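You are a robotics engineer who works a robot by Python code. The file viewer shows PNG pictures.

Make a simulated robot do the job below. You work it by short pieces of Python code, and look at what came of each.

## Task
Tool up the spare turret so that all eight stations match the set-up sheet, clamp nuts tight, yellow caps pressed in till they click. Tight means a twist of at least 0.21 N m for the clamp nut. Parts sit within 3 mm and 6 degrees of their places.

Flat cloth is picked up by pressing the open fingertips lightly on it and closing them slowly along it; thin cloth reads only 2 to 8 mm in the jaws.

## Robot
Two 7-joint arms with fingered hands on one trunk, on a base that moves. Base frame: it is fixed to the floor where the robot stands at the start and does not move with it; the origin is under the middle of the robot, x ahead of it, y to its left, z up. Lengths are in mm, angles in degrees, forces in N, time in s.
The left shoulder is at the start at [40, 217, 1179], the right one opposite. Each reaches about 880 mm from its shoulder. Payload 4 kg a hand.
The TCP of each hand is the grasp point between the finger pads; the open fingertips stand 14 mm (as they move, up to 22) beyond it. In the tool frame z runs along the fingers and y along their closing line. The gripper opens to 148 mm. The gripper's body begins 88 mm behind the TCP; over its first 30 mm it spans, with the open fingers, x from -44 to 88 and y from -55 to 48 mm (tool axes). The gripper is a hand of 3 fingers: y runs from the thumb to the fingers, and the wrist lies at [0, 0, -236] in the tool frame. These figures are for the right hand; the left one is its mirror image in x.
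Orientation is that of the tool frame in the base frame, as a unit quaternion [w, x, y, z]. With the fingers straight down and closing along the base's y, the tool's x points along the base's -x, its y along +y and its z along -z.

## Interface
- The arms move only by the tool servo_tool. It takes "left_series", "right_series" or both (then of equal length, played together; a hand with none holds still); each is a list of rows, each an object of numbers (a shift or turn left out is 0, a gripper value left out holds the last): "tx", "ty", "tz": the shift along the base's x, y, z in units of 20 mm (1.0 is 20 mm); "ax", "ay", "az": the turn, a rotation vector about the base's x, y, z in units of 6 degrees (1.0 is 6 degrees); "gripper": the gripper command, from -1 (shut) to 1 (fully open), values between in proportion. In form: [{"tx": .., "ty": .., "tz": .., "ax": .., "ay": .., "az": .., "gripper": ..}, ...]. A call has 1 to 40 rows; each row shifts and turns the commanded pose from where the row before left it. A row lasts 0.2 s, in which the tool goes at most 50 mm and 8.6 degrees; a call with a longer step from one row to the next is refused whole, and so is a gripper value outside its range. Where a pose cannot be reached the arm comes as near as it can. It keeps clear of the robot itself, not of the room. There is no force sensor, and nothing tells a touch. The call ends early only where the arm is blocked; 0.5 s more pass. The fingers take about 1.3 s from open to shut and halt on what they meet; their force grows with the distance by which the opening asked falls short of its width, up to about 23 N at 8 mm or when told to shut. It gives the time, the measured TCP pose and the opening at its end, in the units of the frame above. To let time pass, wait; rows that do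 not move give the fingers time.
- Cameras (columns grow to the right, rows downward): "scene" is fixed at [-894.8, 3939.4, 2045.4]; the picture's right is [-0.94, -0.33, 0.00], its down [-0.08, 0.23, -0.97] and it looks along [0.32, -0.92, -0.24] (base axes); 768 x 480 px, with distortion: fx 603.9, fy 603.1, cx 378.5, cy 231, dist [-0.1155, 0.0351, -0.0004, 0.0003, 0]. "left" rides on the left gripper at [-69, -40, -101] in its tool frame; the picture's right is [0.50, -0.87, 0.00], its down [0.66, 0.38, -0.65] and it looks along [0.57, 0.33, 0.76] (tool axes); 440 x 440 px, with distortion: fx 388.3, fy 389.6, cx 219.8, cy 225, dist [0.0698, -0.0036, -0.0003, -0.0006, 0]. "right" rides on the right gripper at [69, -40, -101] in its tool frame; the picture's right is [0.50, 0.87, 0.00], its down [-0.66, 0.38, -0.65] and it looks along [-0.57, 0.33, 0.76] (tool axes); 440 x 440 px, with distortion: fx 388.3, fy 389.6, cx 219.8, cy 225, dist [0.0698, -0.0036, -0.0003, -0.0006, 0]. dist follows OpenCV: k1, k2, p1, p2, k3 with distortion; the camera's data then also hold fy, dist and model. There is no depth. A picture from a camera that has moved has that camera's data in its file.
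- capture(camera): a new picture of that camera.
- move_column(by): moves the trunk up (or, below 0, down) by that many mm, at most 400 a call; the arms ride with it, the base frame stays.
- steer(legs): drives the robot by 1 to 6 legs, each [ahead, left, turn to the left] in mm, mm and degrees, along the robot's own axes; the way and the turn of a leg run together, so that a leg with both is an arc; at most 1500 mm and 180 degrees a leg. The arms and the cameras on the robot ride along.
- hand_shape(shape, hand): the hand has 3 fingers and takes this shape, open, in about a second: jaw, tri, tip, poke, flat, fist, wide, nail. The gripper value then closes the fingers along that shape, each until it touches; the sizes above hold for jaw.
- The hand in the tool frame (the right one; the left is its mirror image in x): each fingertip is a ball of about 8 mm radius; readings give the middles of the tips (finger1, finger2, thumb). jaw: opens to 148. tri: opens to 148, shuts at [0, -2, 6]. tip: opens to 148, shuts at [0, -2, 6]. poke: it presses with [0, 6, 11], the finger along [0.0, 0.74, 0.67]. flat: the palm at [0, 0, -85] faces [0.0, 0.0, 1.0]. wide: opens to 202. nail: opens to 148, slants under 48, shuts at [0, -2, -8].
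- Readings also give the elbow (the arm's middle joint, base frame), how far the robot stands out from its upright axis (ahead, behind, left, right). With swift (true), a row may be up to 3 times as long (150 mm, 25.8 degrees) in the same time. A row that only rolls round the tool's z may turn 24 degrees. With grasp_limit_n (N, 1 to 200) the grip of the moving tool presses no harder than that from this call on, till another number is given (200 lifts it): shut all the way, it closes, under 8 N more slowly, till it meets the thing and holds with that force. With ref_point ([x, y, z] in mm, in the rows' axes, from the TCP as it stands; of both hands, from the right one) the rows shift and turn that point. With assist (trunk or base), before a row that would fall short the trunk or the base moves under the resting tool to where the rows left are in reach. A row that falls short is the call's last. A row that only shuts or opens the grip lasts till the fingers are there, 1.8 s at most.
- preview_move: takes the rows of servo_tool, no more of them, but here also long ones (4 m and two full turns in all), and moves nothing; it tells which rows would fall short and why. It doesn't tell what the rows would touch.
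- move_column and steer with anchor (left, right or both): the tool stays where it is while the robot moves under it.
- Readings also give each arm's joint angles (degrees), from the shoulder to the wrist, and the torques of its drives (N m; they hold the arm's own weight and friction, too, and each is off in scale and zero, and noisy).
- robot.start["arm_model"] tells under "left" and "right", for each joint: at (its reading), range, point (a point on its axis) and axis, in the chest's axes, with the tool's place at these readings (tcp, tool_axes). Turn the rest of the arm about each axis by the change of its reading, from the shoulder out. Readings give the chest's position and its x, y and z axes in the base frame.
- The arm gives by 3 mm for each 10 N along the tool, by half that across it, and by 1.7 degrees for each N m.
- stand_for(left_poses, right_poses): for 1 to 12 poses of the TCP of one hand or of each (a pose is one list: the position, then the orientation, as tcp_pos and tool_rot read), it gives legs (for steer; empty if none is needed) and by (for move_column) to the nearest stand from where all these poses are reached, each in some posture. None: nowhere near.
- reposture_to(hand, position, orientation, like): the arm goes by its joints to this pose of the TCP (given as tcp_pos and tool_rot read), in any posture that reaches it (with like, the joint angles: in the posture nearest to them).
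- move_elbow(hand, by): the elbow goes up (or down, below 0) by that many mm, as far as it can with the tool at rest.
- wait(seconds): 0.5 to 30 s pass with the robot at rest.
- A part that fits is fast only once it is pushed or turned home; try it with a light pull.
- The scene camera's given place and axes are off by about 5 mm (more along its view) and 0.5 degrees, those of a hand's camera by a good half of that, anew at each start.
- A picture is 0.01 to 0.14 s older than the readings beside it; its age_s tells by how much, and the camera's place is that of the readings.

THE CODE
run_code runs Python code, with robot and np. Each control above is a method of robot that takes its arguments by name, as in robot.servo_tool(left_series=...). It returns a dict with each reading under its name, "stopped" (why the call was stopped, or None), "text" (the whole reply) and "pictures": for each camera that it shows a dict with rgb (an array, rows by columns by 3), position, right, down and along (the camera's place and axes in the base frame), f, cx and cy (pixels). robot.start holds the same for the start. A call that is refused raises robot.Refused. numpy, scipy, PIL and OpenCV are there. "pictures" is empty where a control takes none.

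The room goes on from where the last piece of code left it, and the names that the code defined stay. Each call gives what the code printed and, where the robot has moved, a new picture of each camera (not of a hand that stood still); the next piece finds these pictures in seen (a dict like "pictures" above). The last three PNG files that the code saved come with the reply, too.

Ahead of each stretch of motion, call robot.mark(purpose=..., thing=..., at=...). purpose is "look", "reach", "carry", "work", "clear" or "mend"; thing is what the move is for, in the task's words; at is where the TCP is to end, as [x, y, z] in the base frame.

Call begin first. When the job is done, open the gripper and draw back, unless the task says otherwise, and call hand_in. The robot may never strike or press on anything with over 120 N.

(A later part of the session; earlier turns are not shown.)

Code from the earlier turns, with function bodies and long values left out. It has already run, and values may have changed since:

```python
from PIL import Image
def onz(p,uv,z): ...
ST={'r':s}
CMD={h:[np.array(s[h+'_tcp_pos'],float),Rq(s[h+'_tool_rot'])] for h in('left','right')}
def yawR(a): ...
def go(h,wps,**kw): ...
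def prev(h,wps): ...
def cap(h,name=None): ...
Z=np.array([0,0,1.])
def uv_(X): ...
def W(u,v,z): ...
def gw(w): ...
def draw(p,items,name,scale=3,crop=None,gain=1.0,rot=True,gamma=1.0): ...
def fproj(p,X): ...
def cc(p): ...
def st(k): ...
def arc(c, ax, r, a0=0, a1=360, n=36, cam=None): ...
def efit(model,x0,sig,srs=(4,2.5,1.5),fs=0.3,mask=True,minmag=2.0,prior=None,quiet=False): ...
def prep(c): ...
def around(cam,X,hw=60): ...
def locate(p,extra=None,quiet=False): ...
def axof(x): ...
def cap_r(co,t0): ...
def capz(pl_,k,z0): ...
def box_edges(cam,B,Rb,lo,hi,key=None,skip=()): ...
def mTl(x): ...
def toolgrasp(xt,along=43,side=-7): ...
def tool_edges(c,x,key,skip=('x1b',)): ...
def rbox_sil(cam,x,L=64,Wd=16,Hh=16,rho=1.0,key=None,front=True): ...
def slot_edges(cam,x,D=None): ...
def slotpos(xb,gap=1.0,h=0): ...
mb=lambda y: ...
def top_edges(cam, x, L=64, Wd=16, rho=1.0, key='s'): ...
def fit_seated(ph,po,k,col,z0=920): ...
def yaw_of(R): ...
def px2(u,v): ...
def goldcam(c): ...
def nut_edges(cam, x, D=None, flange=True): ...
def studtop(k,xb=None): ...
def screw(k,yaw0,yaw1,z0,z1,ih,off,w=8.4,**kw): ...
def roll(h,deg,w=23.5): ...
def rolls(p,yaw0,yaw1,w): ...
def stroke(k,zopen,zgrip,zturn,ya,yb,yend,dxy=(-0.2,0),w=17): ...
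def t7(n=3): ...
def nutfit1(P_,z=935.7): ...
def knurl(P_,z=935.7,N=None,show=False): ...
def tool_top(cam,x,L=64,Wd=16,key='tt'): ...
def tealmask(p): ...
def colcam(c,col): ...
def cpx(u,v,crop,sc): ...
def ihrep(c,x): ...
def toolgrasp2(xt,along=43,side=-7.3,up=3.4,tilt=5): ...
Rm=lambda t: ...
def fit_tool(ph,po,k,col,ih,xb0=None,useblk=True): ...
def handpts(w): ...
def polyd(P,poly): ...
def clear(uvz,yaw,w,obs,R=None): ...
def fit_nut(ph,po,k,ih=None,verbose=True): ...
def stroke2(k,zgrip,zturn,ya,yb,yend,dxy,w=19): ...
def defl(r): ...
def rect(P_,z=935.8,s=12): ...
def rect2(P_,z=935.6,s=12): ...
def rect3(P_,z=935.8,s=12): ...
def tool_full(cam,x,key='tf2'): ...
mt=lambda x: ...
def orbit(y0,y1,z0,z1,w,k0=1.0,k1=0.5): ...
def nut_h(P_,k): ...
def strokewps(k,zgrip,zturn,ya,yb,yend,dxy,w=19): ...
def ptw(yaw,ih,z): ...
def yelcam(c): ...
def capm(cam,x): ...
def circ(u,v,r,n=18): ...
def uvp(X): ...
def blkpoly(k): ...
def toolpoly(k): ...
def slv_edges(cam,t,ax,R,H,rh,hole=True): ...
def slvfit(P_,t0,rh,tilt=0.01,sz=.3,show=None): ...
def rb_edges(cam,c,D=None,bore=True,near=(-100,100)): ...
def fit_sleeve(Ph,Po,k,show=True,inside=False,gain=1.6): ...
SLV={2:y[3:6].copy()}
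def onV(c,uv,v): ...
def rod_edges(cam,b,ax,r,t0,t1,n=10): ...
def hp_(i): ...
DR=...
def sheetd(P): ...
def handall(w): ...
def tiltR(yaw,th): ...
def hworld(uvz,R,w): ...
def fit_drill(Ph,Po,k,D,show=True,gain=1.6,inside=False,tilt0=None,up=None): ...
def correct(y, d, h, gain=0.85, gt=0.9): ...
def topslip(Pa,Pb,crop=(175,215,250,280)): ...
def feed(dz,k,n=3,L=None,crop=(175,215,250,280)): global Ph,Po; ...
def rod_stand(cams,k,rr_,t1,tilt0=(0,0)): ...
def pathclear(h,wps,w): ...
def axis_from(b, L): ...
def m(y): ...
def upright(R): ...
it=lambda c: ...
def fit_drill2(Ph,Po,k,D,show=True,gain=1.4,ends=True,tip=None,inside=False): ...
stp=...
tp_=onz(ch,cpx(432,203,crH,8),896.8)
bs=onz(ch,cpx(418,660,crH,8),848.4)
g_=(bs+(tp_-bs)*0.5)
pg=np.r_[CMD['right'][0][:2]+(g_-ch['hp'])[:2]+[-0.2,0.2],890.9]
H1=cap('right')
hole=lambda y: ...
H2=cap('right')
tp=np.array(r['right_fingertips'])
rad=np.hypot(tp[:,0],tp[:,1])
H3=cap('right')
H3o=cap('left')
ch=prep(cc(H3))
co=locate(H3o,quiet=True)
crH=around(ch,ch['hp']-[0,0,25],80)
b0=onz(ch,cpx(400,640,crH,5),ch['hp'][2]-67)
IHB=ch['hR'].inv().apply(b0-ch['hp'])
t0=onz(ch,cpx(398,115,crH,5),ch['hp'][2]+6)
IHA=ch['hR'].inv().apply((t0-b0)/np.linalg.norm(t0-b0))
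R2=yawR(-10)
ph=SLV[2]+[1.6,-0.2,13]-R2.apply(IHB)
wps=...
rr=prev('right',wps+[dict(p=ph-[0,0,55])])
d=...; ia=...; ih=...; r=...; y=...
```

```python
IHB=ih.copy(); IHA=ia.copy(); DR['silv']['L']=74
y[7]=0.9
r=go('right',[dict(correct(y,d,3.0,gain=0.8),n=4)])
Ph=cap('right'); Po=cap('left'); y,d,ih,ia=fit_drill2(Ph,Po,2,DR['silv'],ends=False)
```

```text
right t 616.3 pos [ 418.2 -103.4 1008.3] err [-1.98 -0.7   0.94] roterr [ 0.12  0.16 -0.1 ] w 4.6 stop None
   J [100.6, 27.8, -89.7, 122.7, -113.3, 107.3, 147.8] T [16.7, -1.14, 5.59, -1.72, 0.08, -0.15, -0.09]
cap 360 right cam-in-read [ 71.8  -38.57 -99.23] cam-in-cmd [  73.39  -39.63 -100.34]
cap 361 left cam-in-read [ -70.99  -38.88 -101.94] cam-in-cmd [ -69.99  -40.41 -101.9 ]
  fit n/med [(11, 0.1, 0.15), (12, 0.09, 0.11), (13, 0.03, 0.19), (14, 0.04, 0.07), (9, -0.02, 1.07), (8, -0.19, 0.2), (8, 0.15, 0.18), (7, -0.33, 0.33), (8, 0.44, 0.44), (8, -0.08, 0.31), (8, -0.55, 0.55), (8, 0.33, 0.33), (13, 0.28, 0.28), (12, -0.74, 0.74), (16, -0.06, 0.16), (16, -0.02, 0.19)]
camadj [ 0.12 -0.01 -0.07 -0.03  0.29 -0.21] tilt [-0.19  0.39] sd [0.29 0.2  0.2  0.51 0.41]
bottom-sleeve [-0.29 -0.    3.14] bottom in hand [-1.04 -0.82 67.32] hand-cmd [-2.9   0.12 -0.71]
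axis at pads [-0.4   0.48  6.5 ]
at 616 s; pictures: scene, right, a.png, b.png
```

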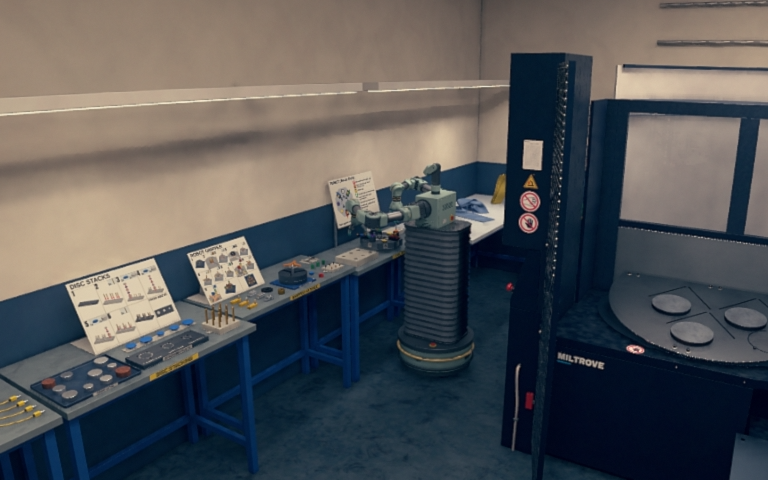

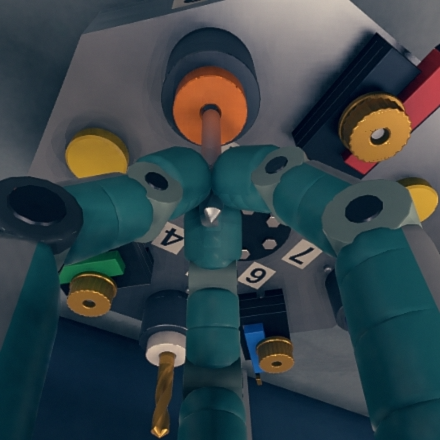

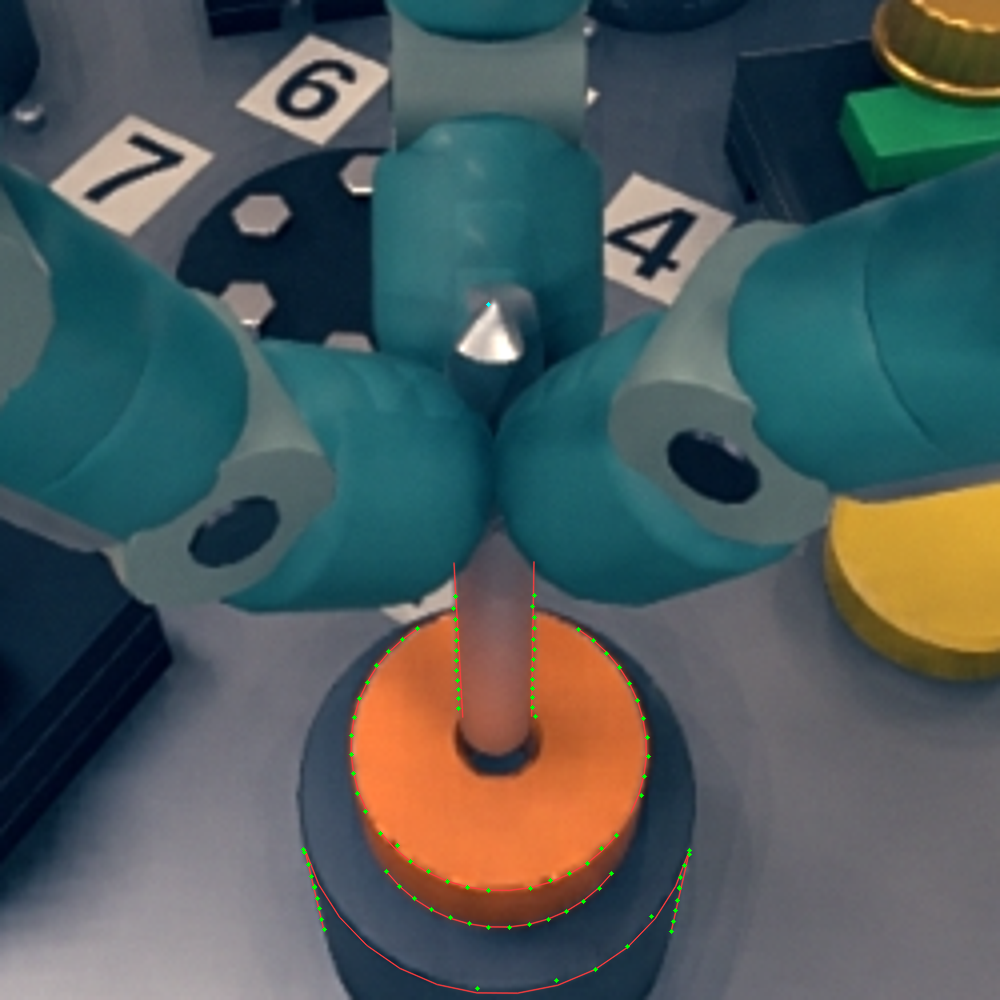

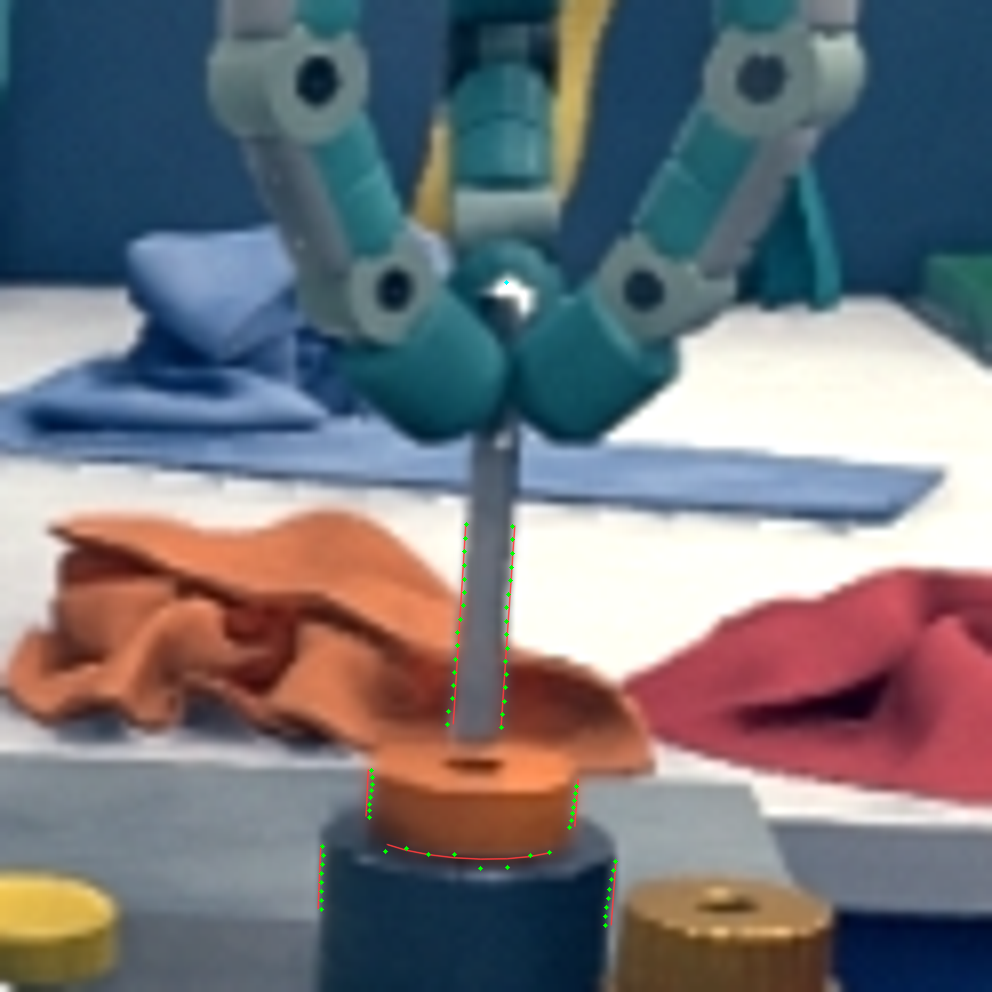

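```python
import inspect
robot.mark(purpose="carry",thing="silver spot drill into the orange sleeve of station 2",at=[418.5,-103.4,963])
Pa=Ph
p3=CMD['right'][0]+np.array([0.3,0,0])
r=go('right',[dict(p=p3+[0,0,-0.5],n=2),dict(p=p3+[0,0,-10],n=5)])
Ph=cap('right'); Po=cap('left')
print(topslip(Pa,Ph,(190,195,235,235)))
out=fit_drill2(Ph,Po,2,DR['silv'],ends=False,inside=True)
print(out)
```

```text
right t 618.3 pos [ 418.2 -101.7  998.7] err [-2.28  1.    1.34] roterr [ 0.12  0.16 -0.1 ] w 4.6 stop None
   J [99.6, 27.9, -90.3, 123.1, -114.4, 106.6, 148.2] T [16.58, -1.23, 5.68, -1.73, 0.09, -0.11, -0.07]
cap 362 right cam-in-read [ 69.92 -39.45 -99.85] cam-in-cmd [  72.1   -38.88 -101.33]
cap 363 left cam-in-read [ -70.94  -38.86 -102.03] cam-in-cmd [ -70.02  -40.53 -101.96]
(0.56, 0.07, 0.95)
  fit n/med [(8, 0.14, 0.15), (9, 0.22, 0.29), (14, 0.08, 0.08), (14, -0.04, 0.08), (10, -0.07, 0.33), (8, -0.28, 0.28), (8, 0.22, 0.22), (8, -0.25, 0.25), (8, 0.73, 0.73), (8, -0.02, 0.43), (8, -0.47, 0.47), (8, 0.41, 0.41), (13, 0.15, 0.15), (12, -0.61, 0.61), (16, 0.07, 0.14), (16, -0.1, 0.26)]
camadj [ 0.11 -0.08 -0.06 -0.14  0.25 -0.14] tilt [-0.13  0.37] sd [0.34 0.24 0.2  0.59 0.45]
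bottom-sleeve [-0.31 -0.59 -5.98] bottom in hand [-0.82 -1.05 67.32] hand-cmd [-2.97 -0.2   0.17]
axis at pads [-0.27  0.17  6.5 ]
(array([ 418.22, -102.48,  936.18,  417.92, -103.08,  930.2 ,   -0.13,    0.37]), array([-0.31, -0.59, -5.98]), array([-0.82, -1.05, 67.32]), array([ 0.01,  0.02, -1.  ]))
at 618 s; pictures: scene, right, a.png, b.png
```

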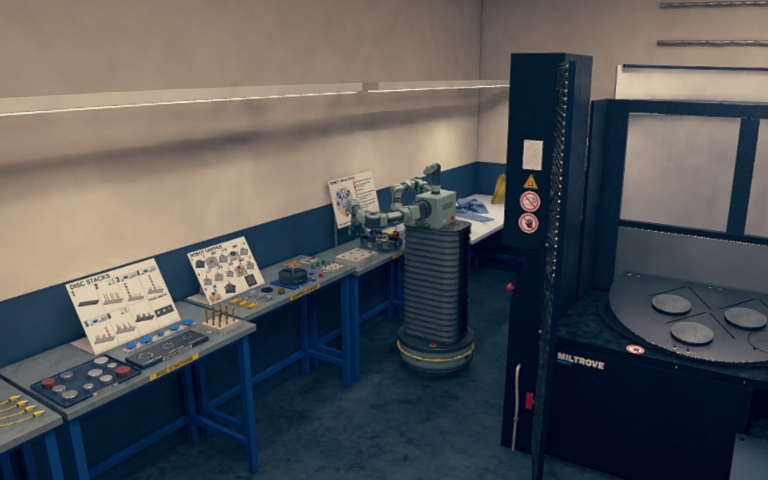

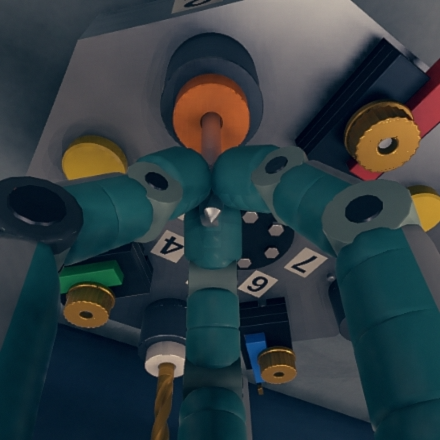

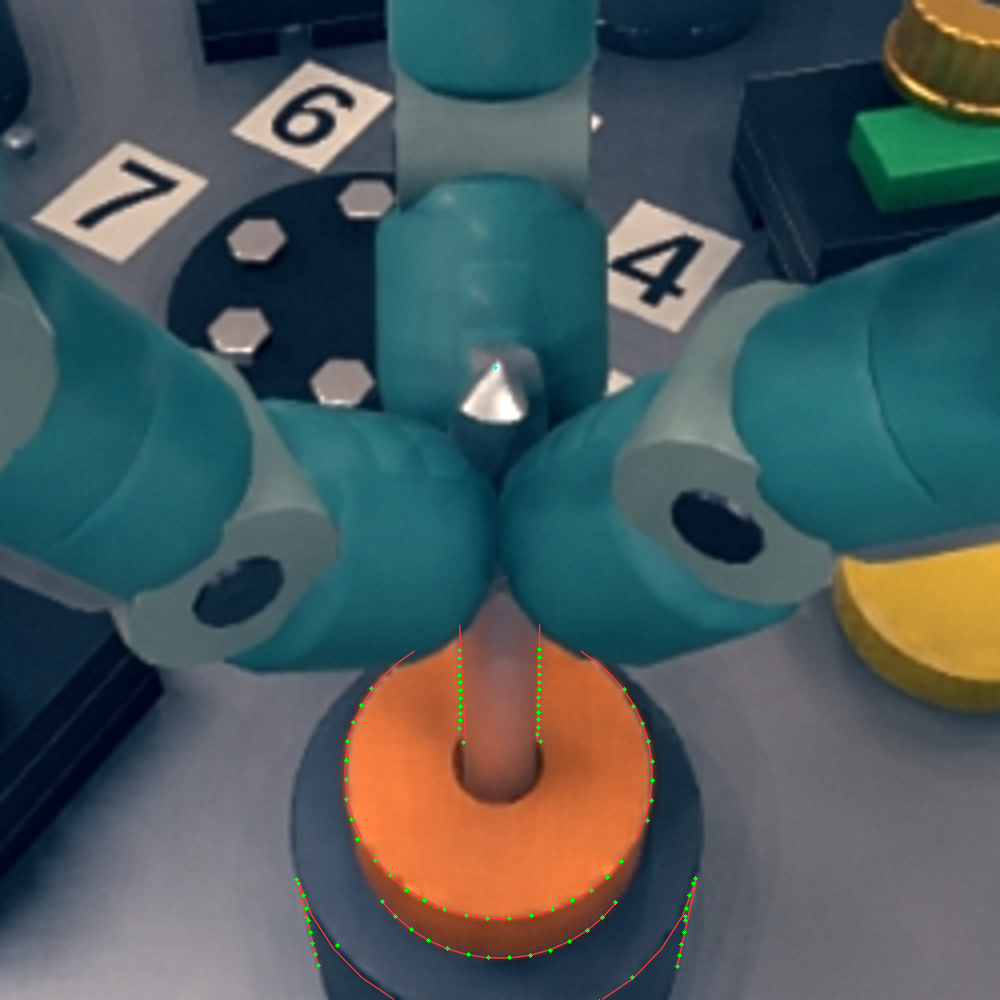

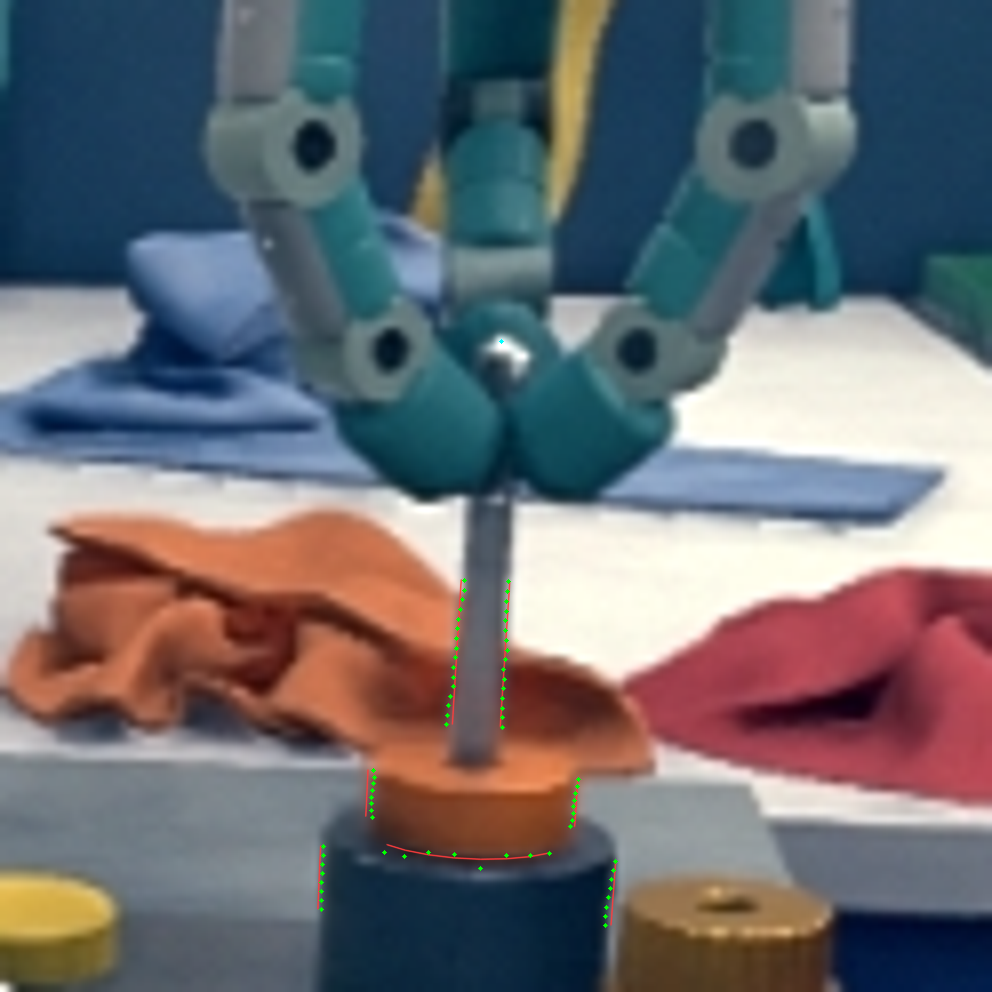

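```python
Pa=Ph
p4=CMD['right'][0]+np.array([0.2,0.3,0])
r=go('right',[dict(p=p4+[0,0,-28],n=7),dict(p=p4+[0,0,-35.7],n=4)])
Ph=cap('right'); Po=cap('left')
print(topslip(Pa,Ph,(190,195,235,235)))
draw(Po,[],'a.png',scale=5,crop=around(Po,SLV[2]+np.array([0,0,15]),70))
draw(Ph,[],'b.png',scale=4,crop=(110,110,330,330))
```

```text
right t 620.8 pos [ 419.2 -102.8  963.5] err [-1.48 -0.4   1.84] roterr [ 0.12  0.16 -0.1 ] w 4.6 stop None
   J [95.7, 27.7, -92.7, 123.8, -118.6, 104.2, 150.2] T [16.14, -0.97, 5.14, -0.64, 0.08, -0.11, -0.02]
cap 364 right cam-in-read [  72.12  -39.12 -100.13] cam-in-cmd [  73.26  -39.78 -102.14]
cap 365 left cam-in-read [ -70.99  -38.88 -101.94] cam-in-cmd [ -70.07  -40.44 -101.95]
(0.74, 0.7, 0.88)
at 621 s; pictures: scene, right, a.png, b.png
```

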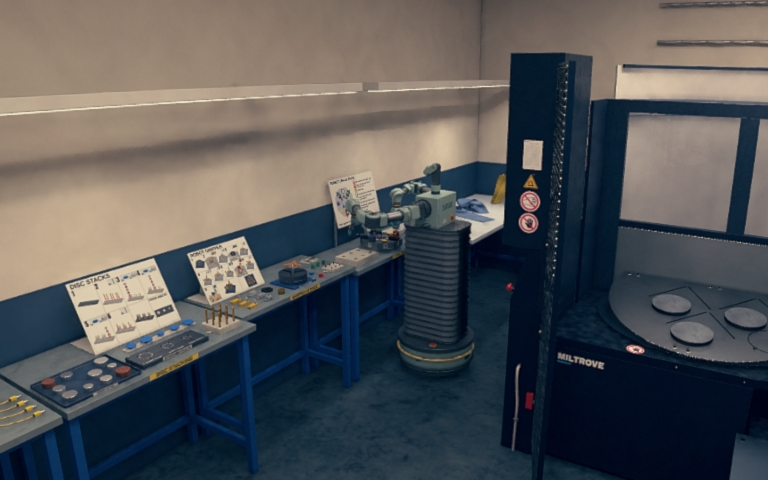

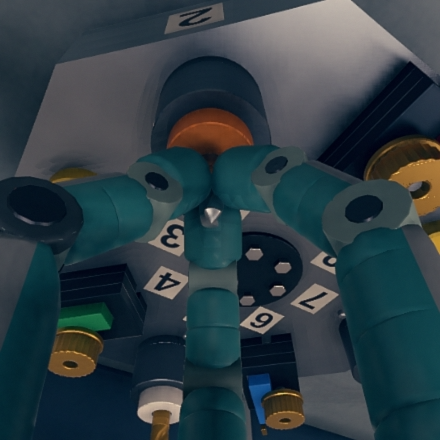

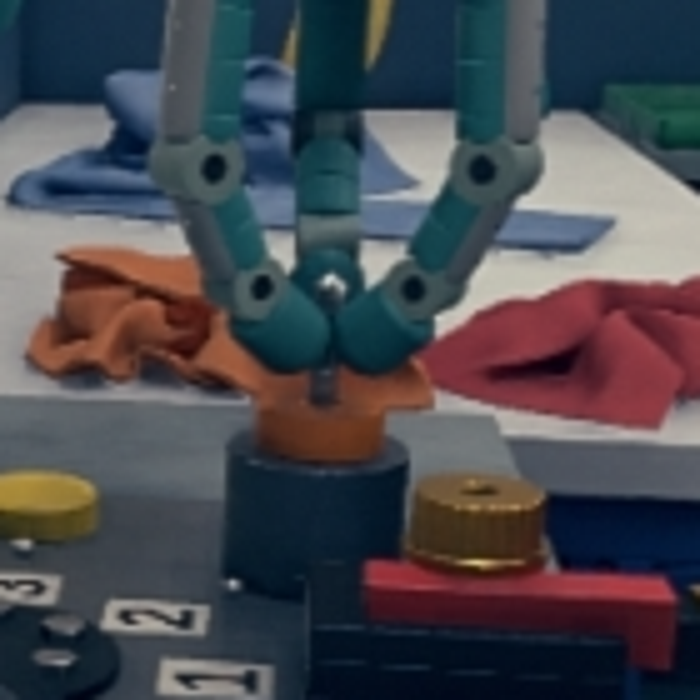

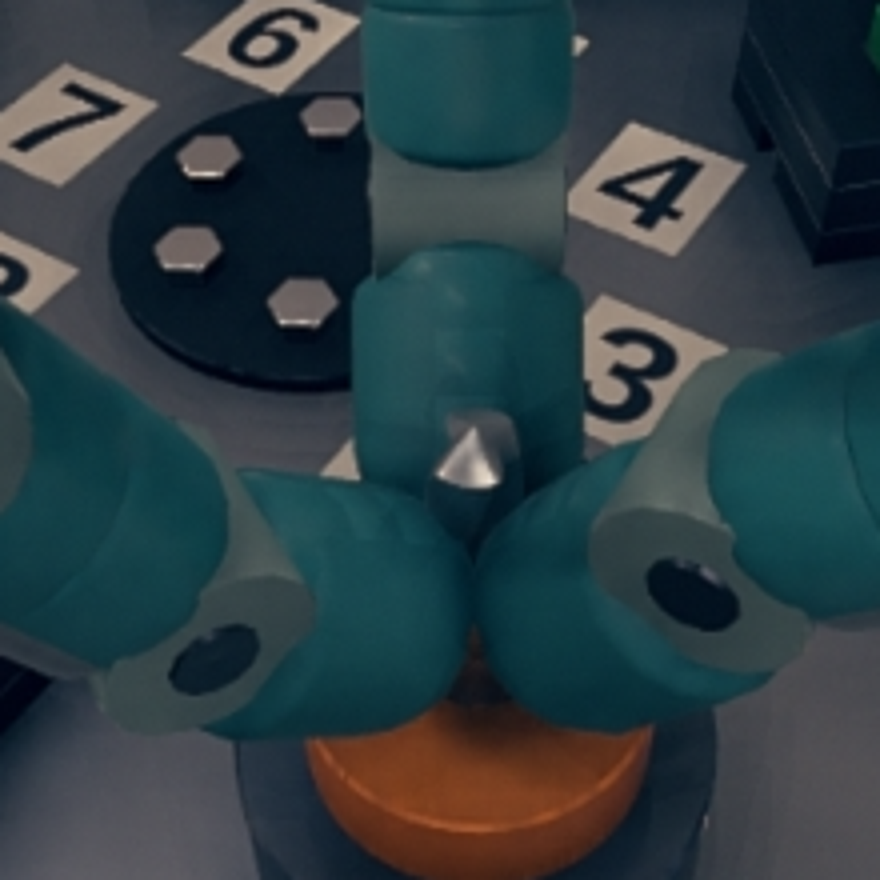

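```python
p5,R5=CMD['right']
print(uv_(p5), uv_(CMD['left'][0]))
u5,v5=uv_(p5)[:2]
wps=[dict(g=gw(26),n=1),dict(p=p5+[0,0,50],n=3),dict(p=W(u5-60,v5-110,1075),g=1.0,n=5)]
rr=prev('right',wps); print(rr['text'][:400])
print(pathclear('right',wps,148))
print(ST['r']['right_elbow'] if 'right_elbow' in ST['r'] else ST['r'].keys())
```

```text
[432.95  -2.88 961.66] [ 472.36  380.02 1016.82]
9 every row is in reach
right fingertips at the last pose, as now bent (base frame): [[329.0, -190.0, 1070.0], [345.0, -192.0, 1071.0], [333.0, -204.0, 1071.0]]
every row is in reach
right fingertips at the last pose, as now bent (base frame): [[329.0, -190.0, 1070.0], [345.0, -192.0, 1071.0], [333.0, -204.0, 1071.0]]
[np.float64(175.3), np.float64(175.0), np.float64(176.0)]
[348.2, -377.2, 1211.1]
at 621 s; pictures: scene
```

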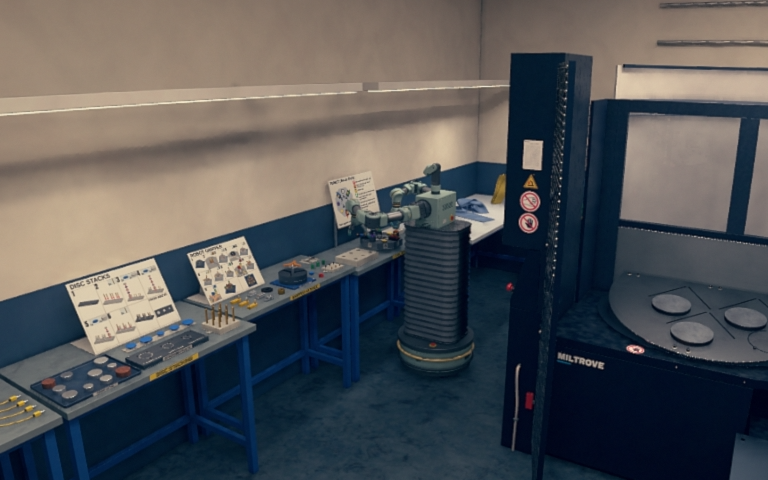

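```python
pe=W(u5-70,v5-65,1090)
wps=[dict(g=gw(26),n=1),dict(p=p5+[0,0,50],n=3),dict(p=pe,g=1.0,n=5)]
rr=prev('right',wps)
if 'every row is in reach' in rr['text']:
    robot.mark(purpose="clear",thing="silver spot drill at station 2",at=[float(x) for x in pe])
    r=go('right',wps,grasp_limit_n=200)
    Ph=cap('right'); Po=cap('left')
    draw(Po,[],'a.png',scale=2.4,crop=(0,0,440,440))
    draw(Ph,[],'b.png',scale=2.4,crop=(0,0,440,440))
```

```text
9 every row is in reach
right fingertips at the last pose, as now bent (base frame): [[329.0, -144.0, 1085.0], [345.0, -146.0, 1086.0], [334.0, -158.0, 1086.0]]
right t 624.1 pos [ 335.1 -150.4 1089.9] err [-2.5  -0.85 -0.1 ] roterr [ 0.12  0.16 -0.1 ] w 147.1 stop None
   J [111.0, 38.9, -80.3, 134.7, -99.9, 114.1, 147.6] T [14.26, -2.27, 4.04, -3.42, 0.19, 0.04, -0.08]
cap 366 right cam-in-read [ 68.64 -38.1  -99.64] cam-in-cmd [ 70.71 -39.42 -99.7 ]
cap 367 left cam-in-read [ -70.99  -38.88 -101.94] cam-in-cmd [ -69.9   -40.7  -101.83]
at 624 s; pictures: scene, right, a.png, b.png
```

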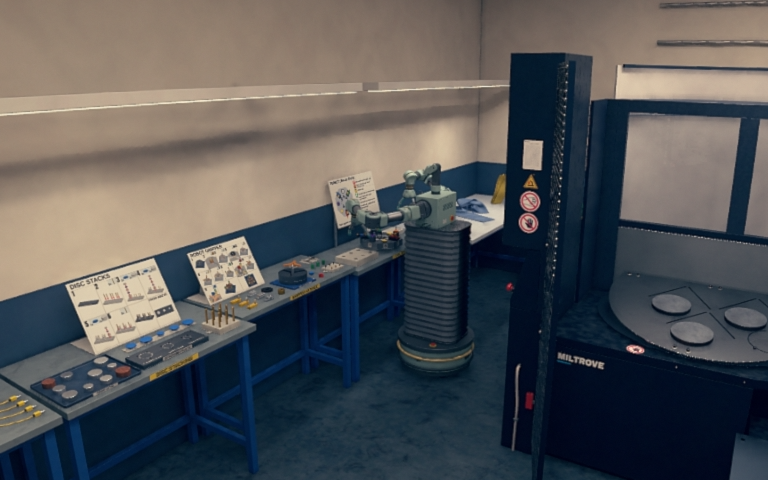

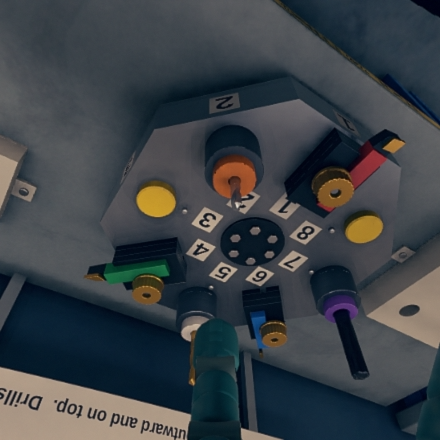

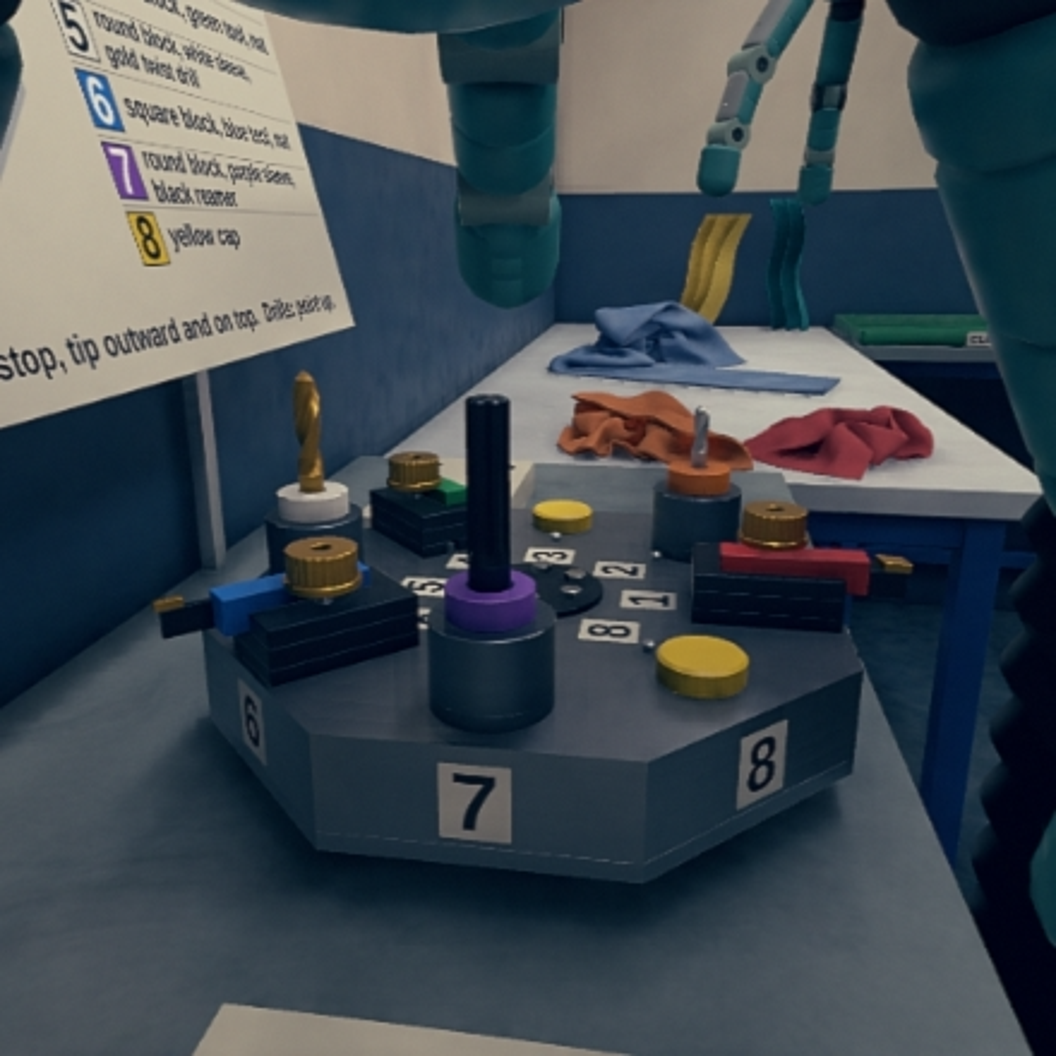

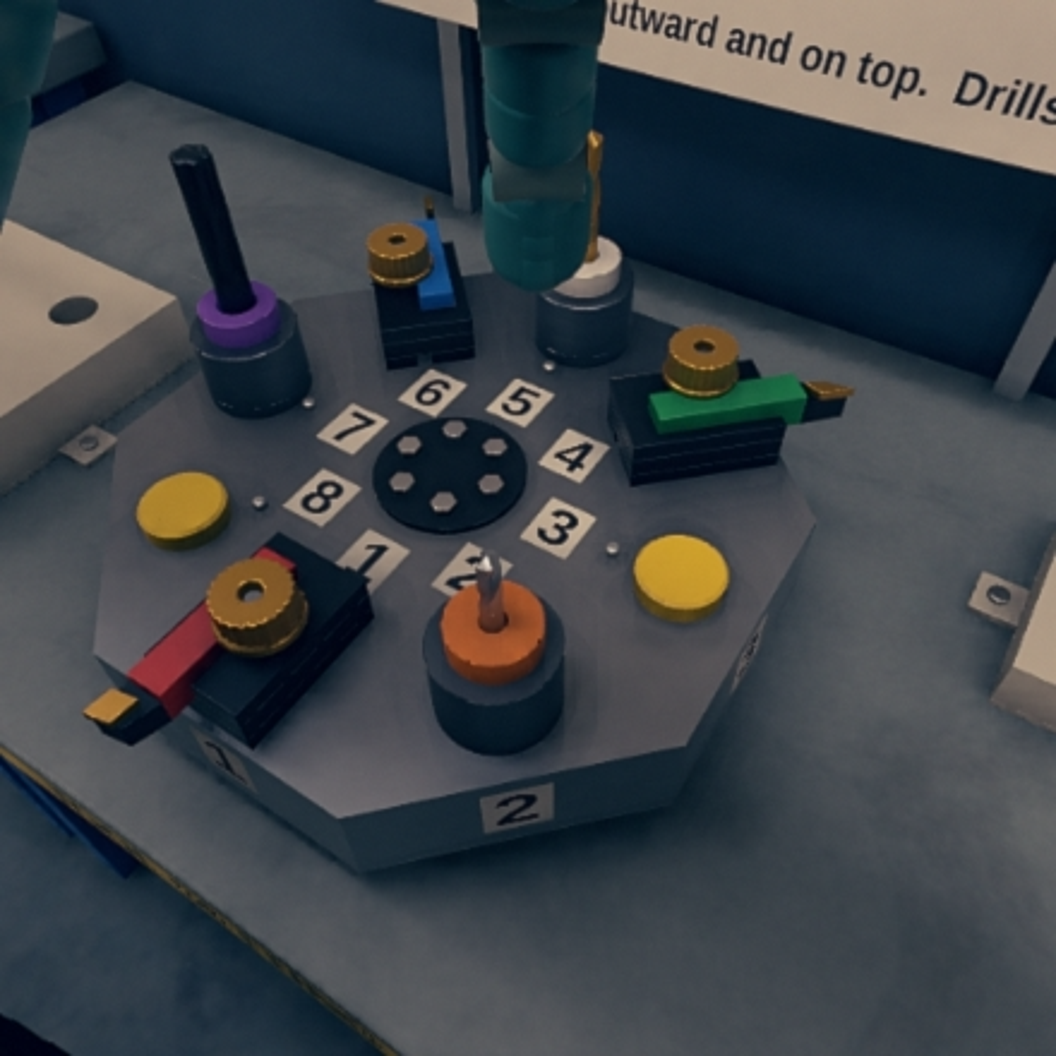

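```python
print(DR)
def stack(cam,n=6):
    ps=[robot.capture(camera=cam)['pictures'][cam] for _ in range(n)]
    p=dict(ps[-1]); p['rgb']=np.mean([q['rgb'].astype(np.float32) for q in ps],0).astype(np.uint8); return p
A=stack('left'); B=stack('right')
from PIL import Image
def sv(p,crop,name,s,g=1.5):
    im=np.clip(p['rgb'].astype(np.float32)*g,0,255).astype(np.uint8)[::-1,::-1]
    x0,y0,x1,y1=crop
    Image.fromarray(im[y0:y1,x0:x1]).resize(((x1-x0)*s,(y1-y0)*s),Image.LANCZOS).save(name)
sv(A,(55,140,390,320),'a.png',4,1.7)
sv(B,(25,45,370,330),'b.png',4,1.7)
```

```text
{'gold': {'b': array([ 599.7 , -337.05,  848.4 ]), 'r': 5.85, 'top': 922.8, 'shank': 42, 'L': 99}, 'ream': {'b': array([ 583.73, -404.15,  848.4 ]), 'r': 7.86, 'top': 933.3, 'shank': 36}, 'silv': {'b': array([ 565.9 , -472.87,  848.4 ]), 'r': 3.85, 'top': 899, 'L': 74, 'shank': 36}}
at 624 s; pictures: a.png, b.png
```

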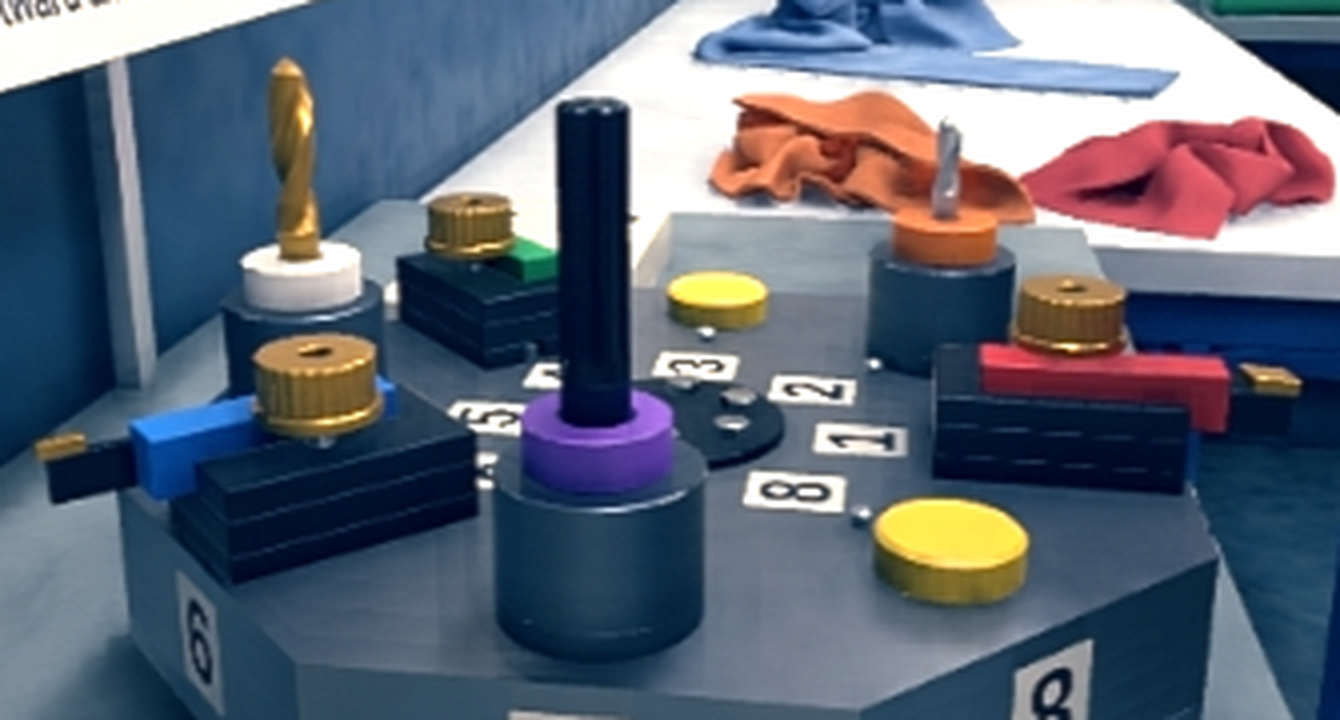

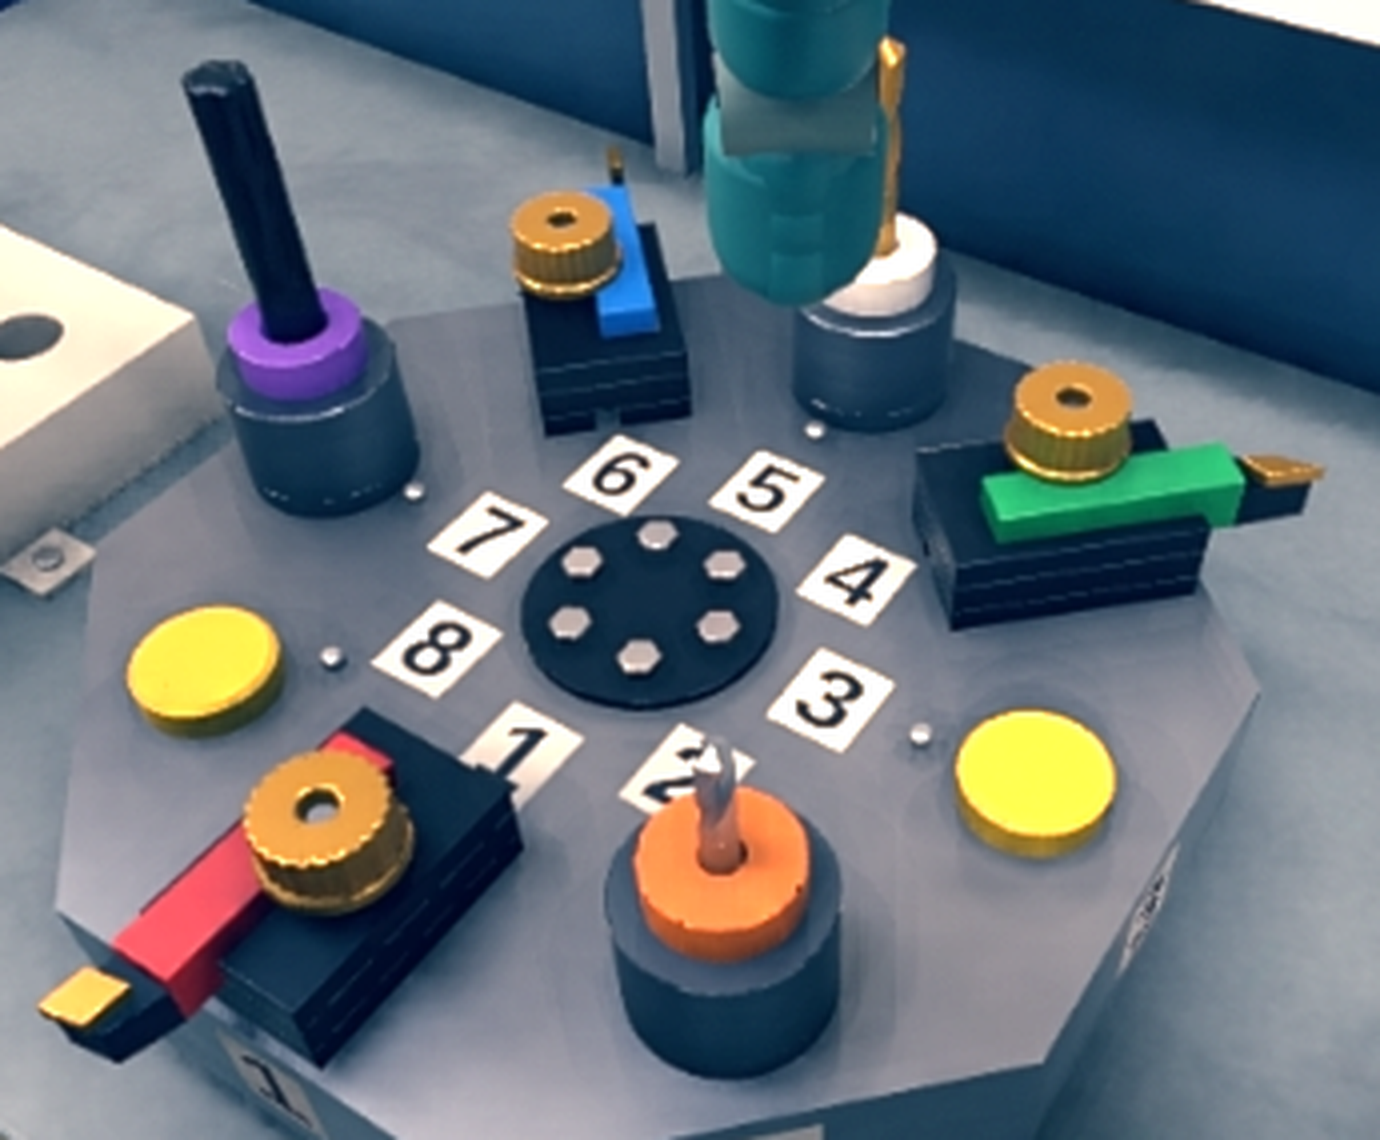

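```python
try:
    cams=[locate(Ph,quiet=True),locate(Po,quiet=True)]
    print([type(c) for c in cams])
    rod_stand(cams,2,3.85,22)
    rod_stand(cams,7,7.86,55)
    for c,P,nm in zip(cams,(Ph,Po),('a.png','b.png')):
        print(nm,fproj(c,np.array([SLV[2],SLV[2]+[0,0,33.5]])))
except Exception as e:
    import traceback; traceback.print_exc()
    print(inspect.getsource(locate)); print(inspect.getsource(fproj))
```

```text
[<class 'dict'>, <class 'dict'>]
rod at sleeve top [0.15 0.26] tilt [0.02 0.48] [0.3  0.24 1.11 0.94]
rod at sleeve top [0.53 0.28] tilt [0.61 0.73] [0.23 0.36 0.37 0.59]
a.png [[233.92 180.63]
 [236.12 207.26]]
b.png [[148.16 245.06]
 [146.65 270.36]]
at 624 s; pictures: none, as the robot has not moved
```

Request:
hand_in()

```text
Handed in.
```

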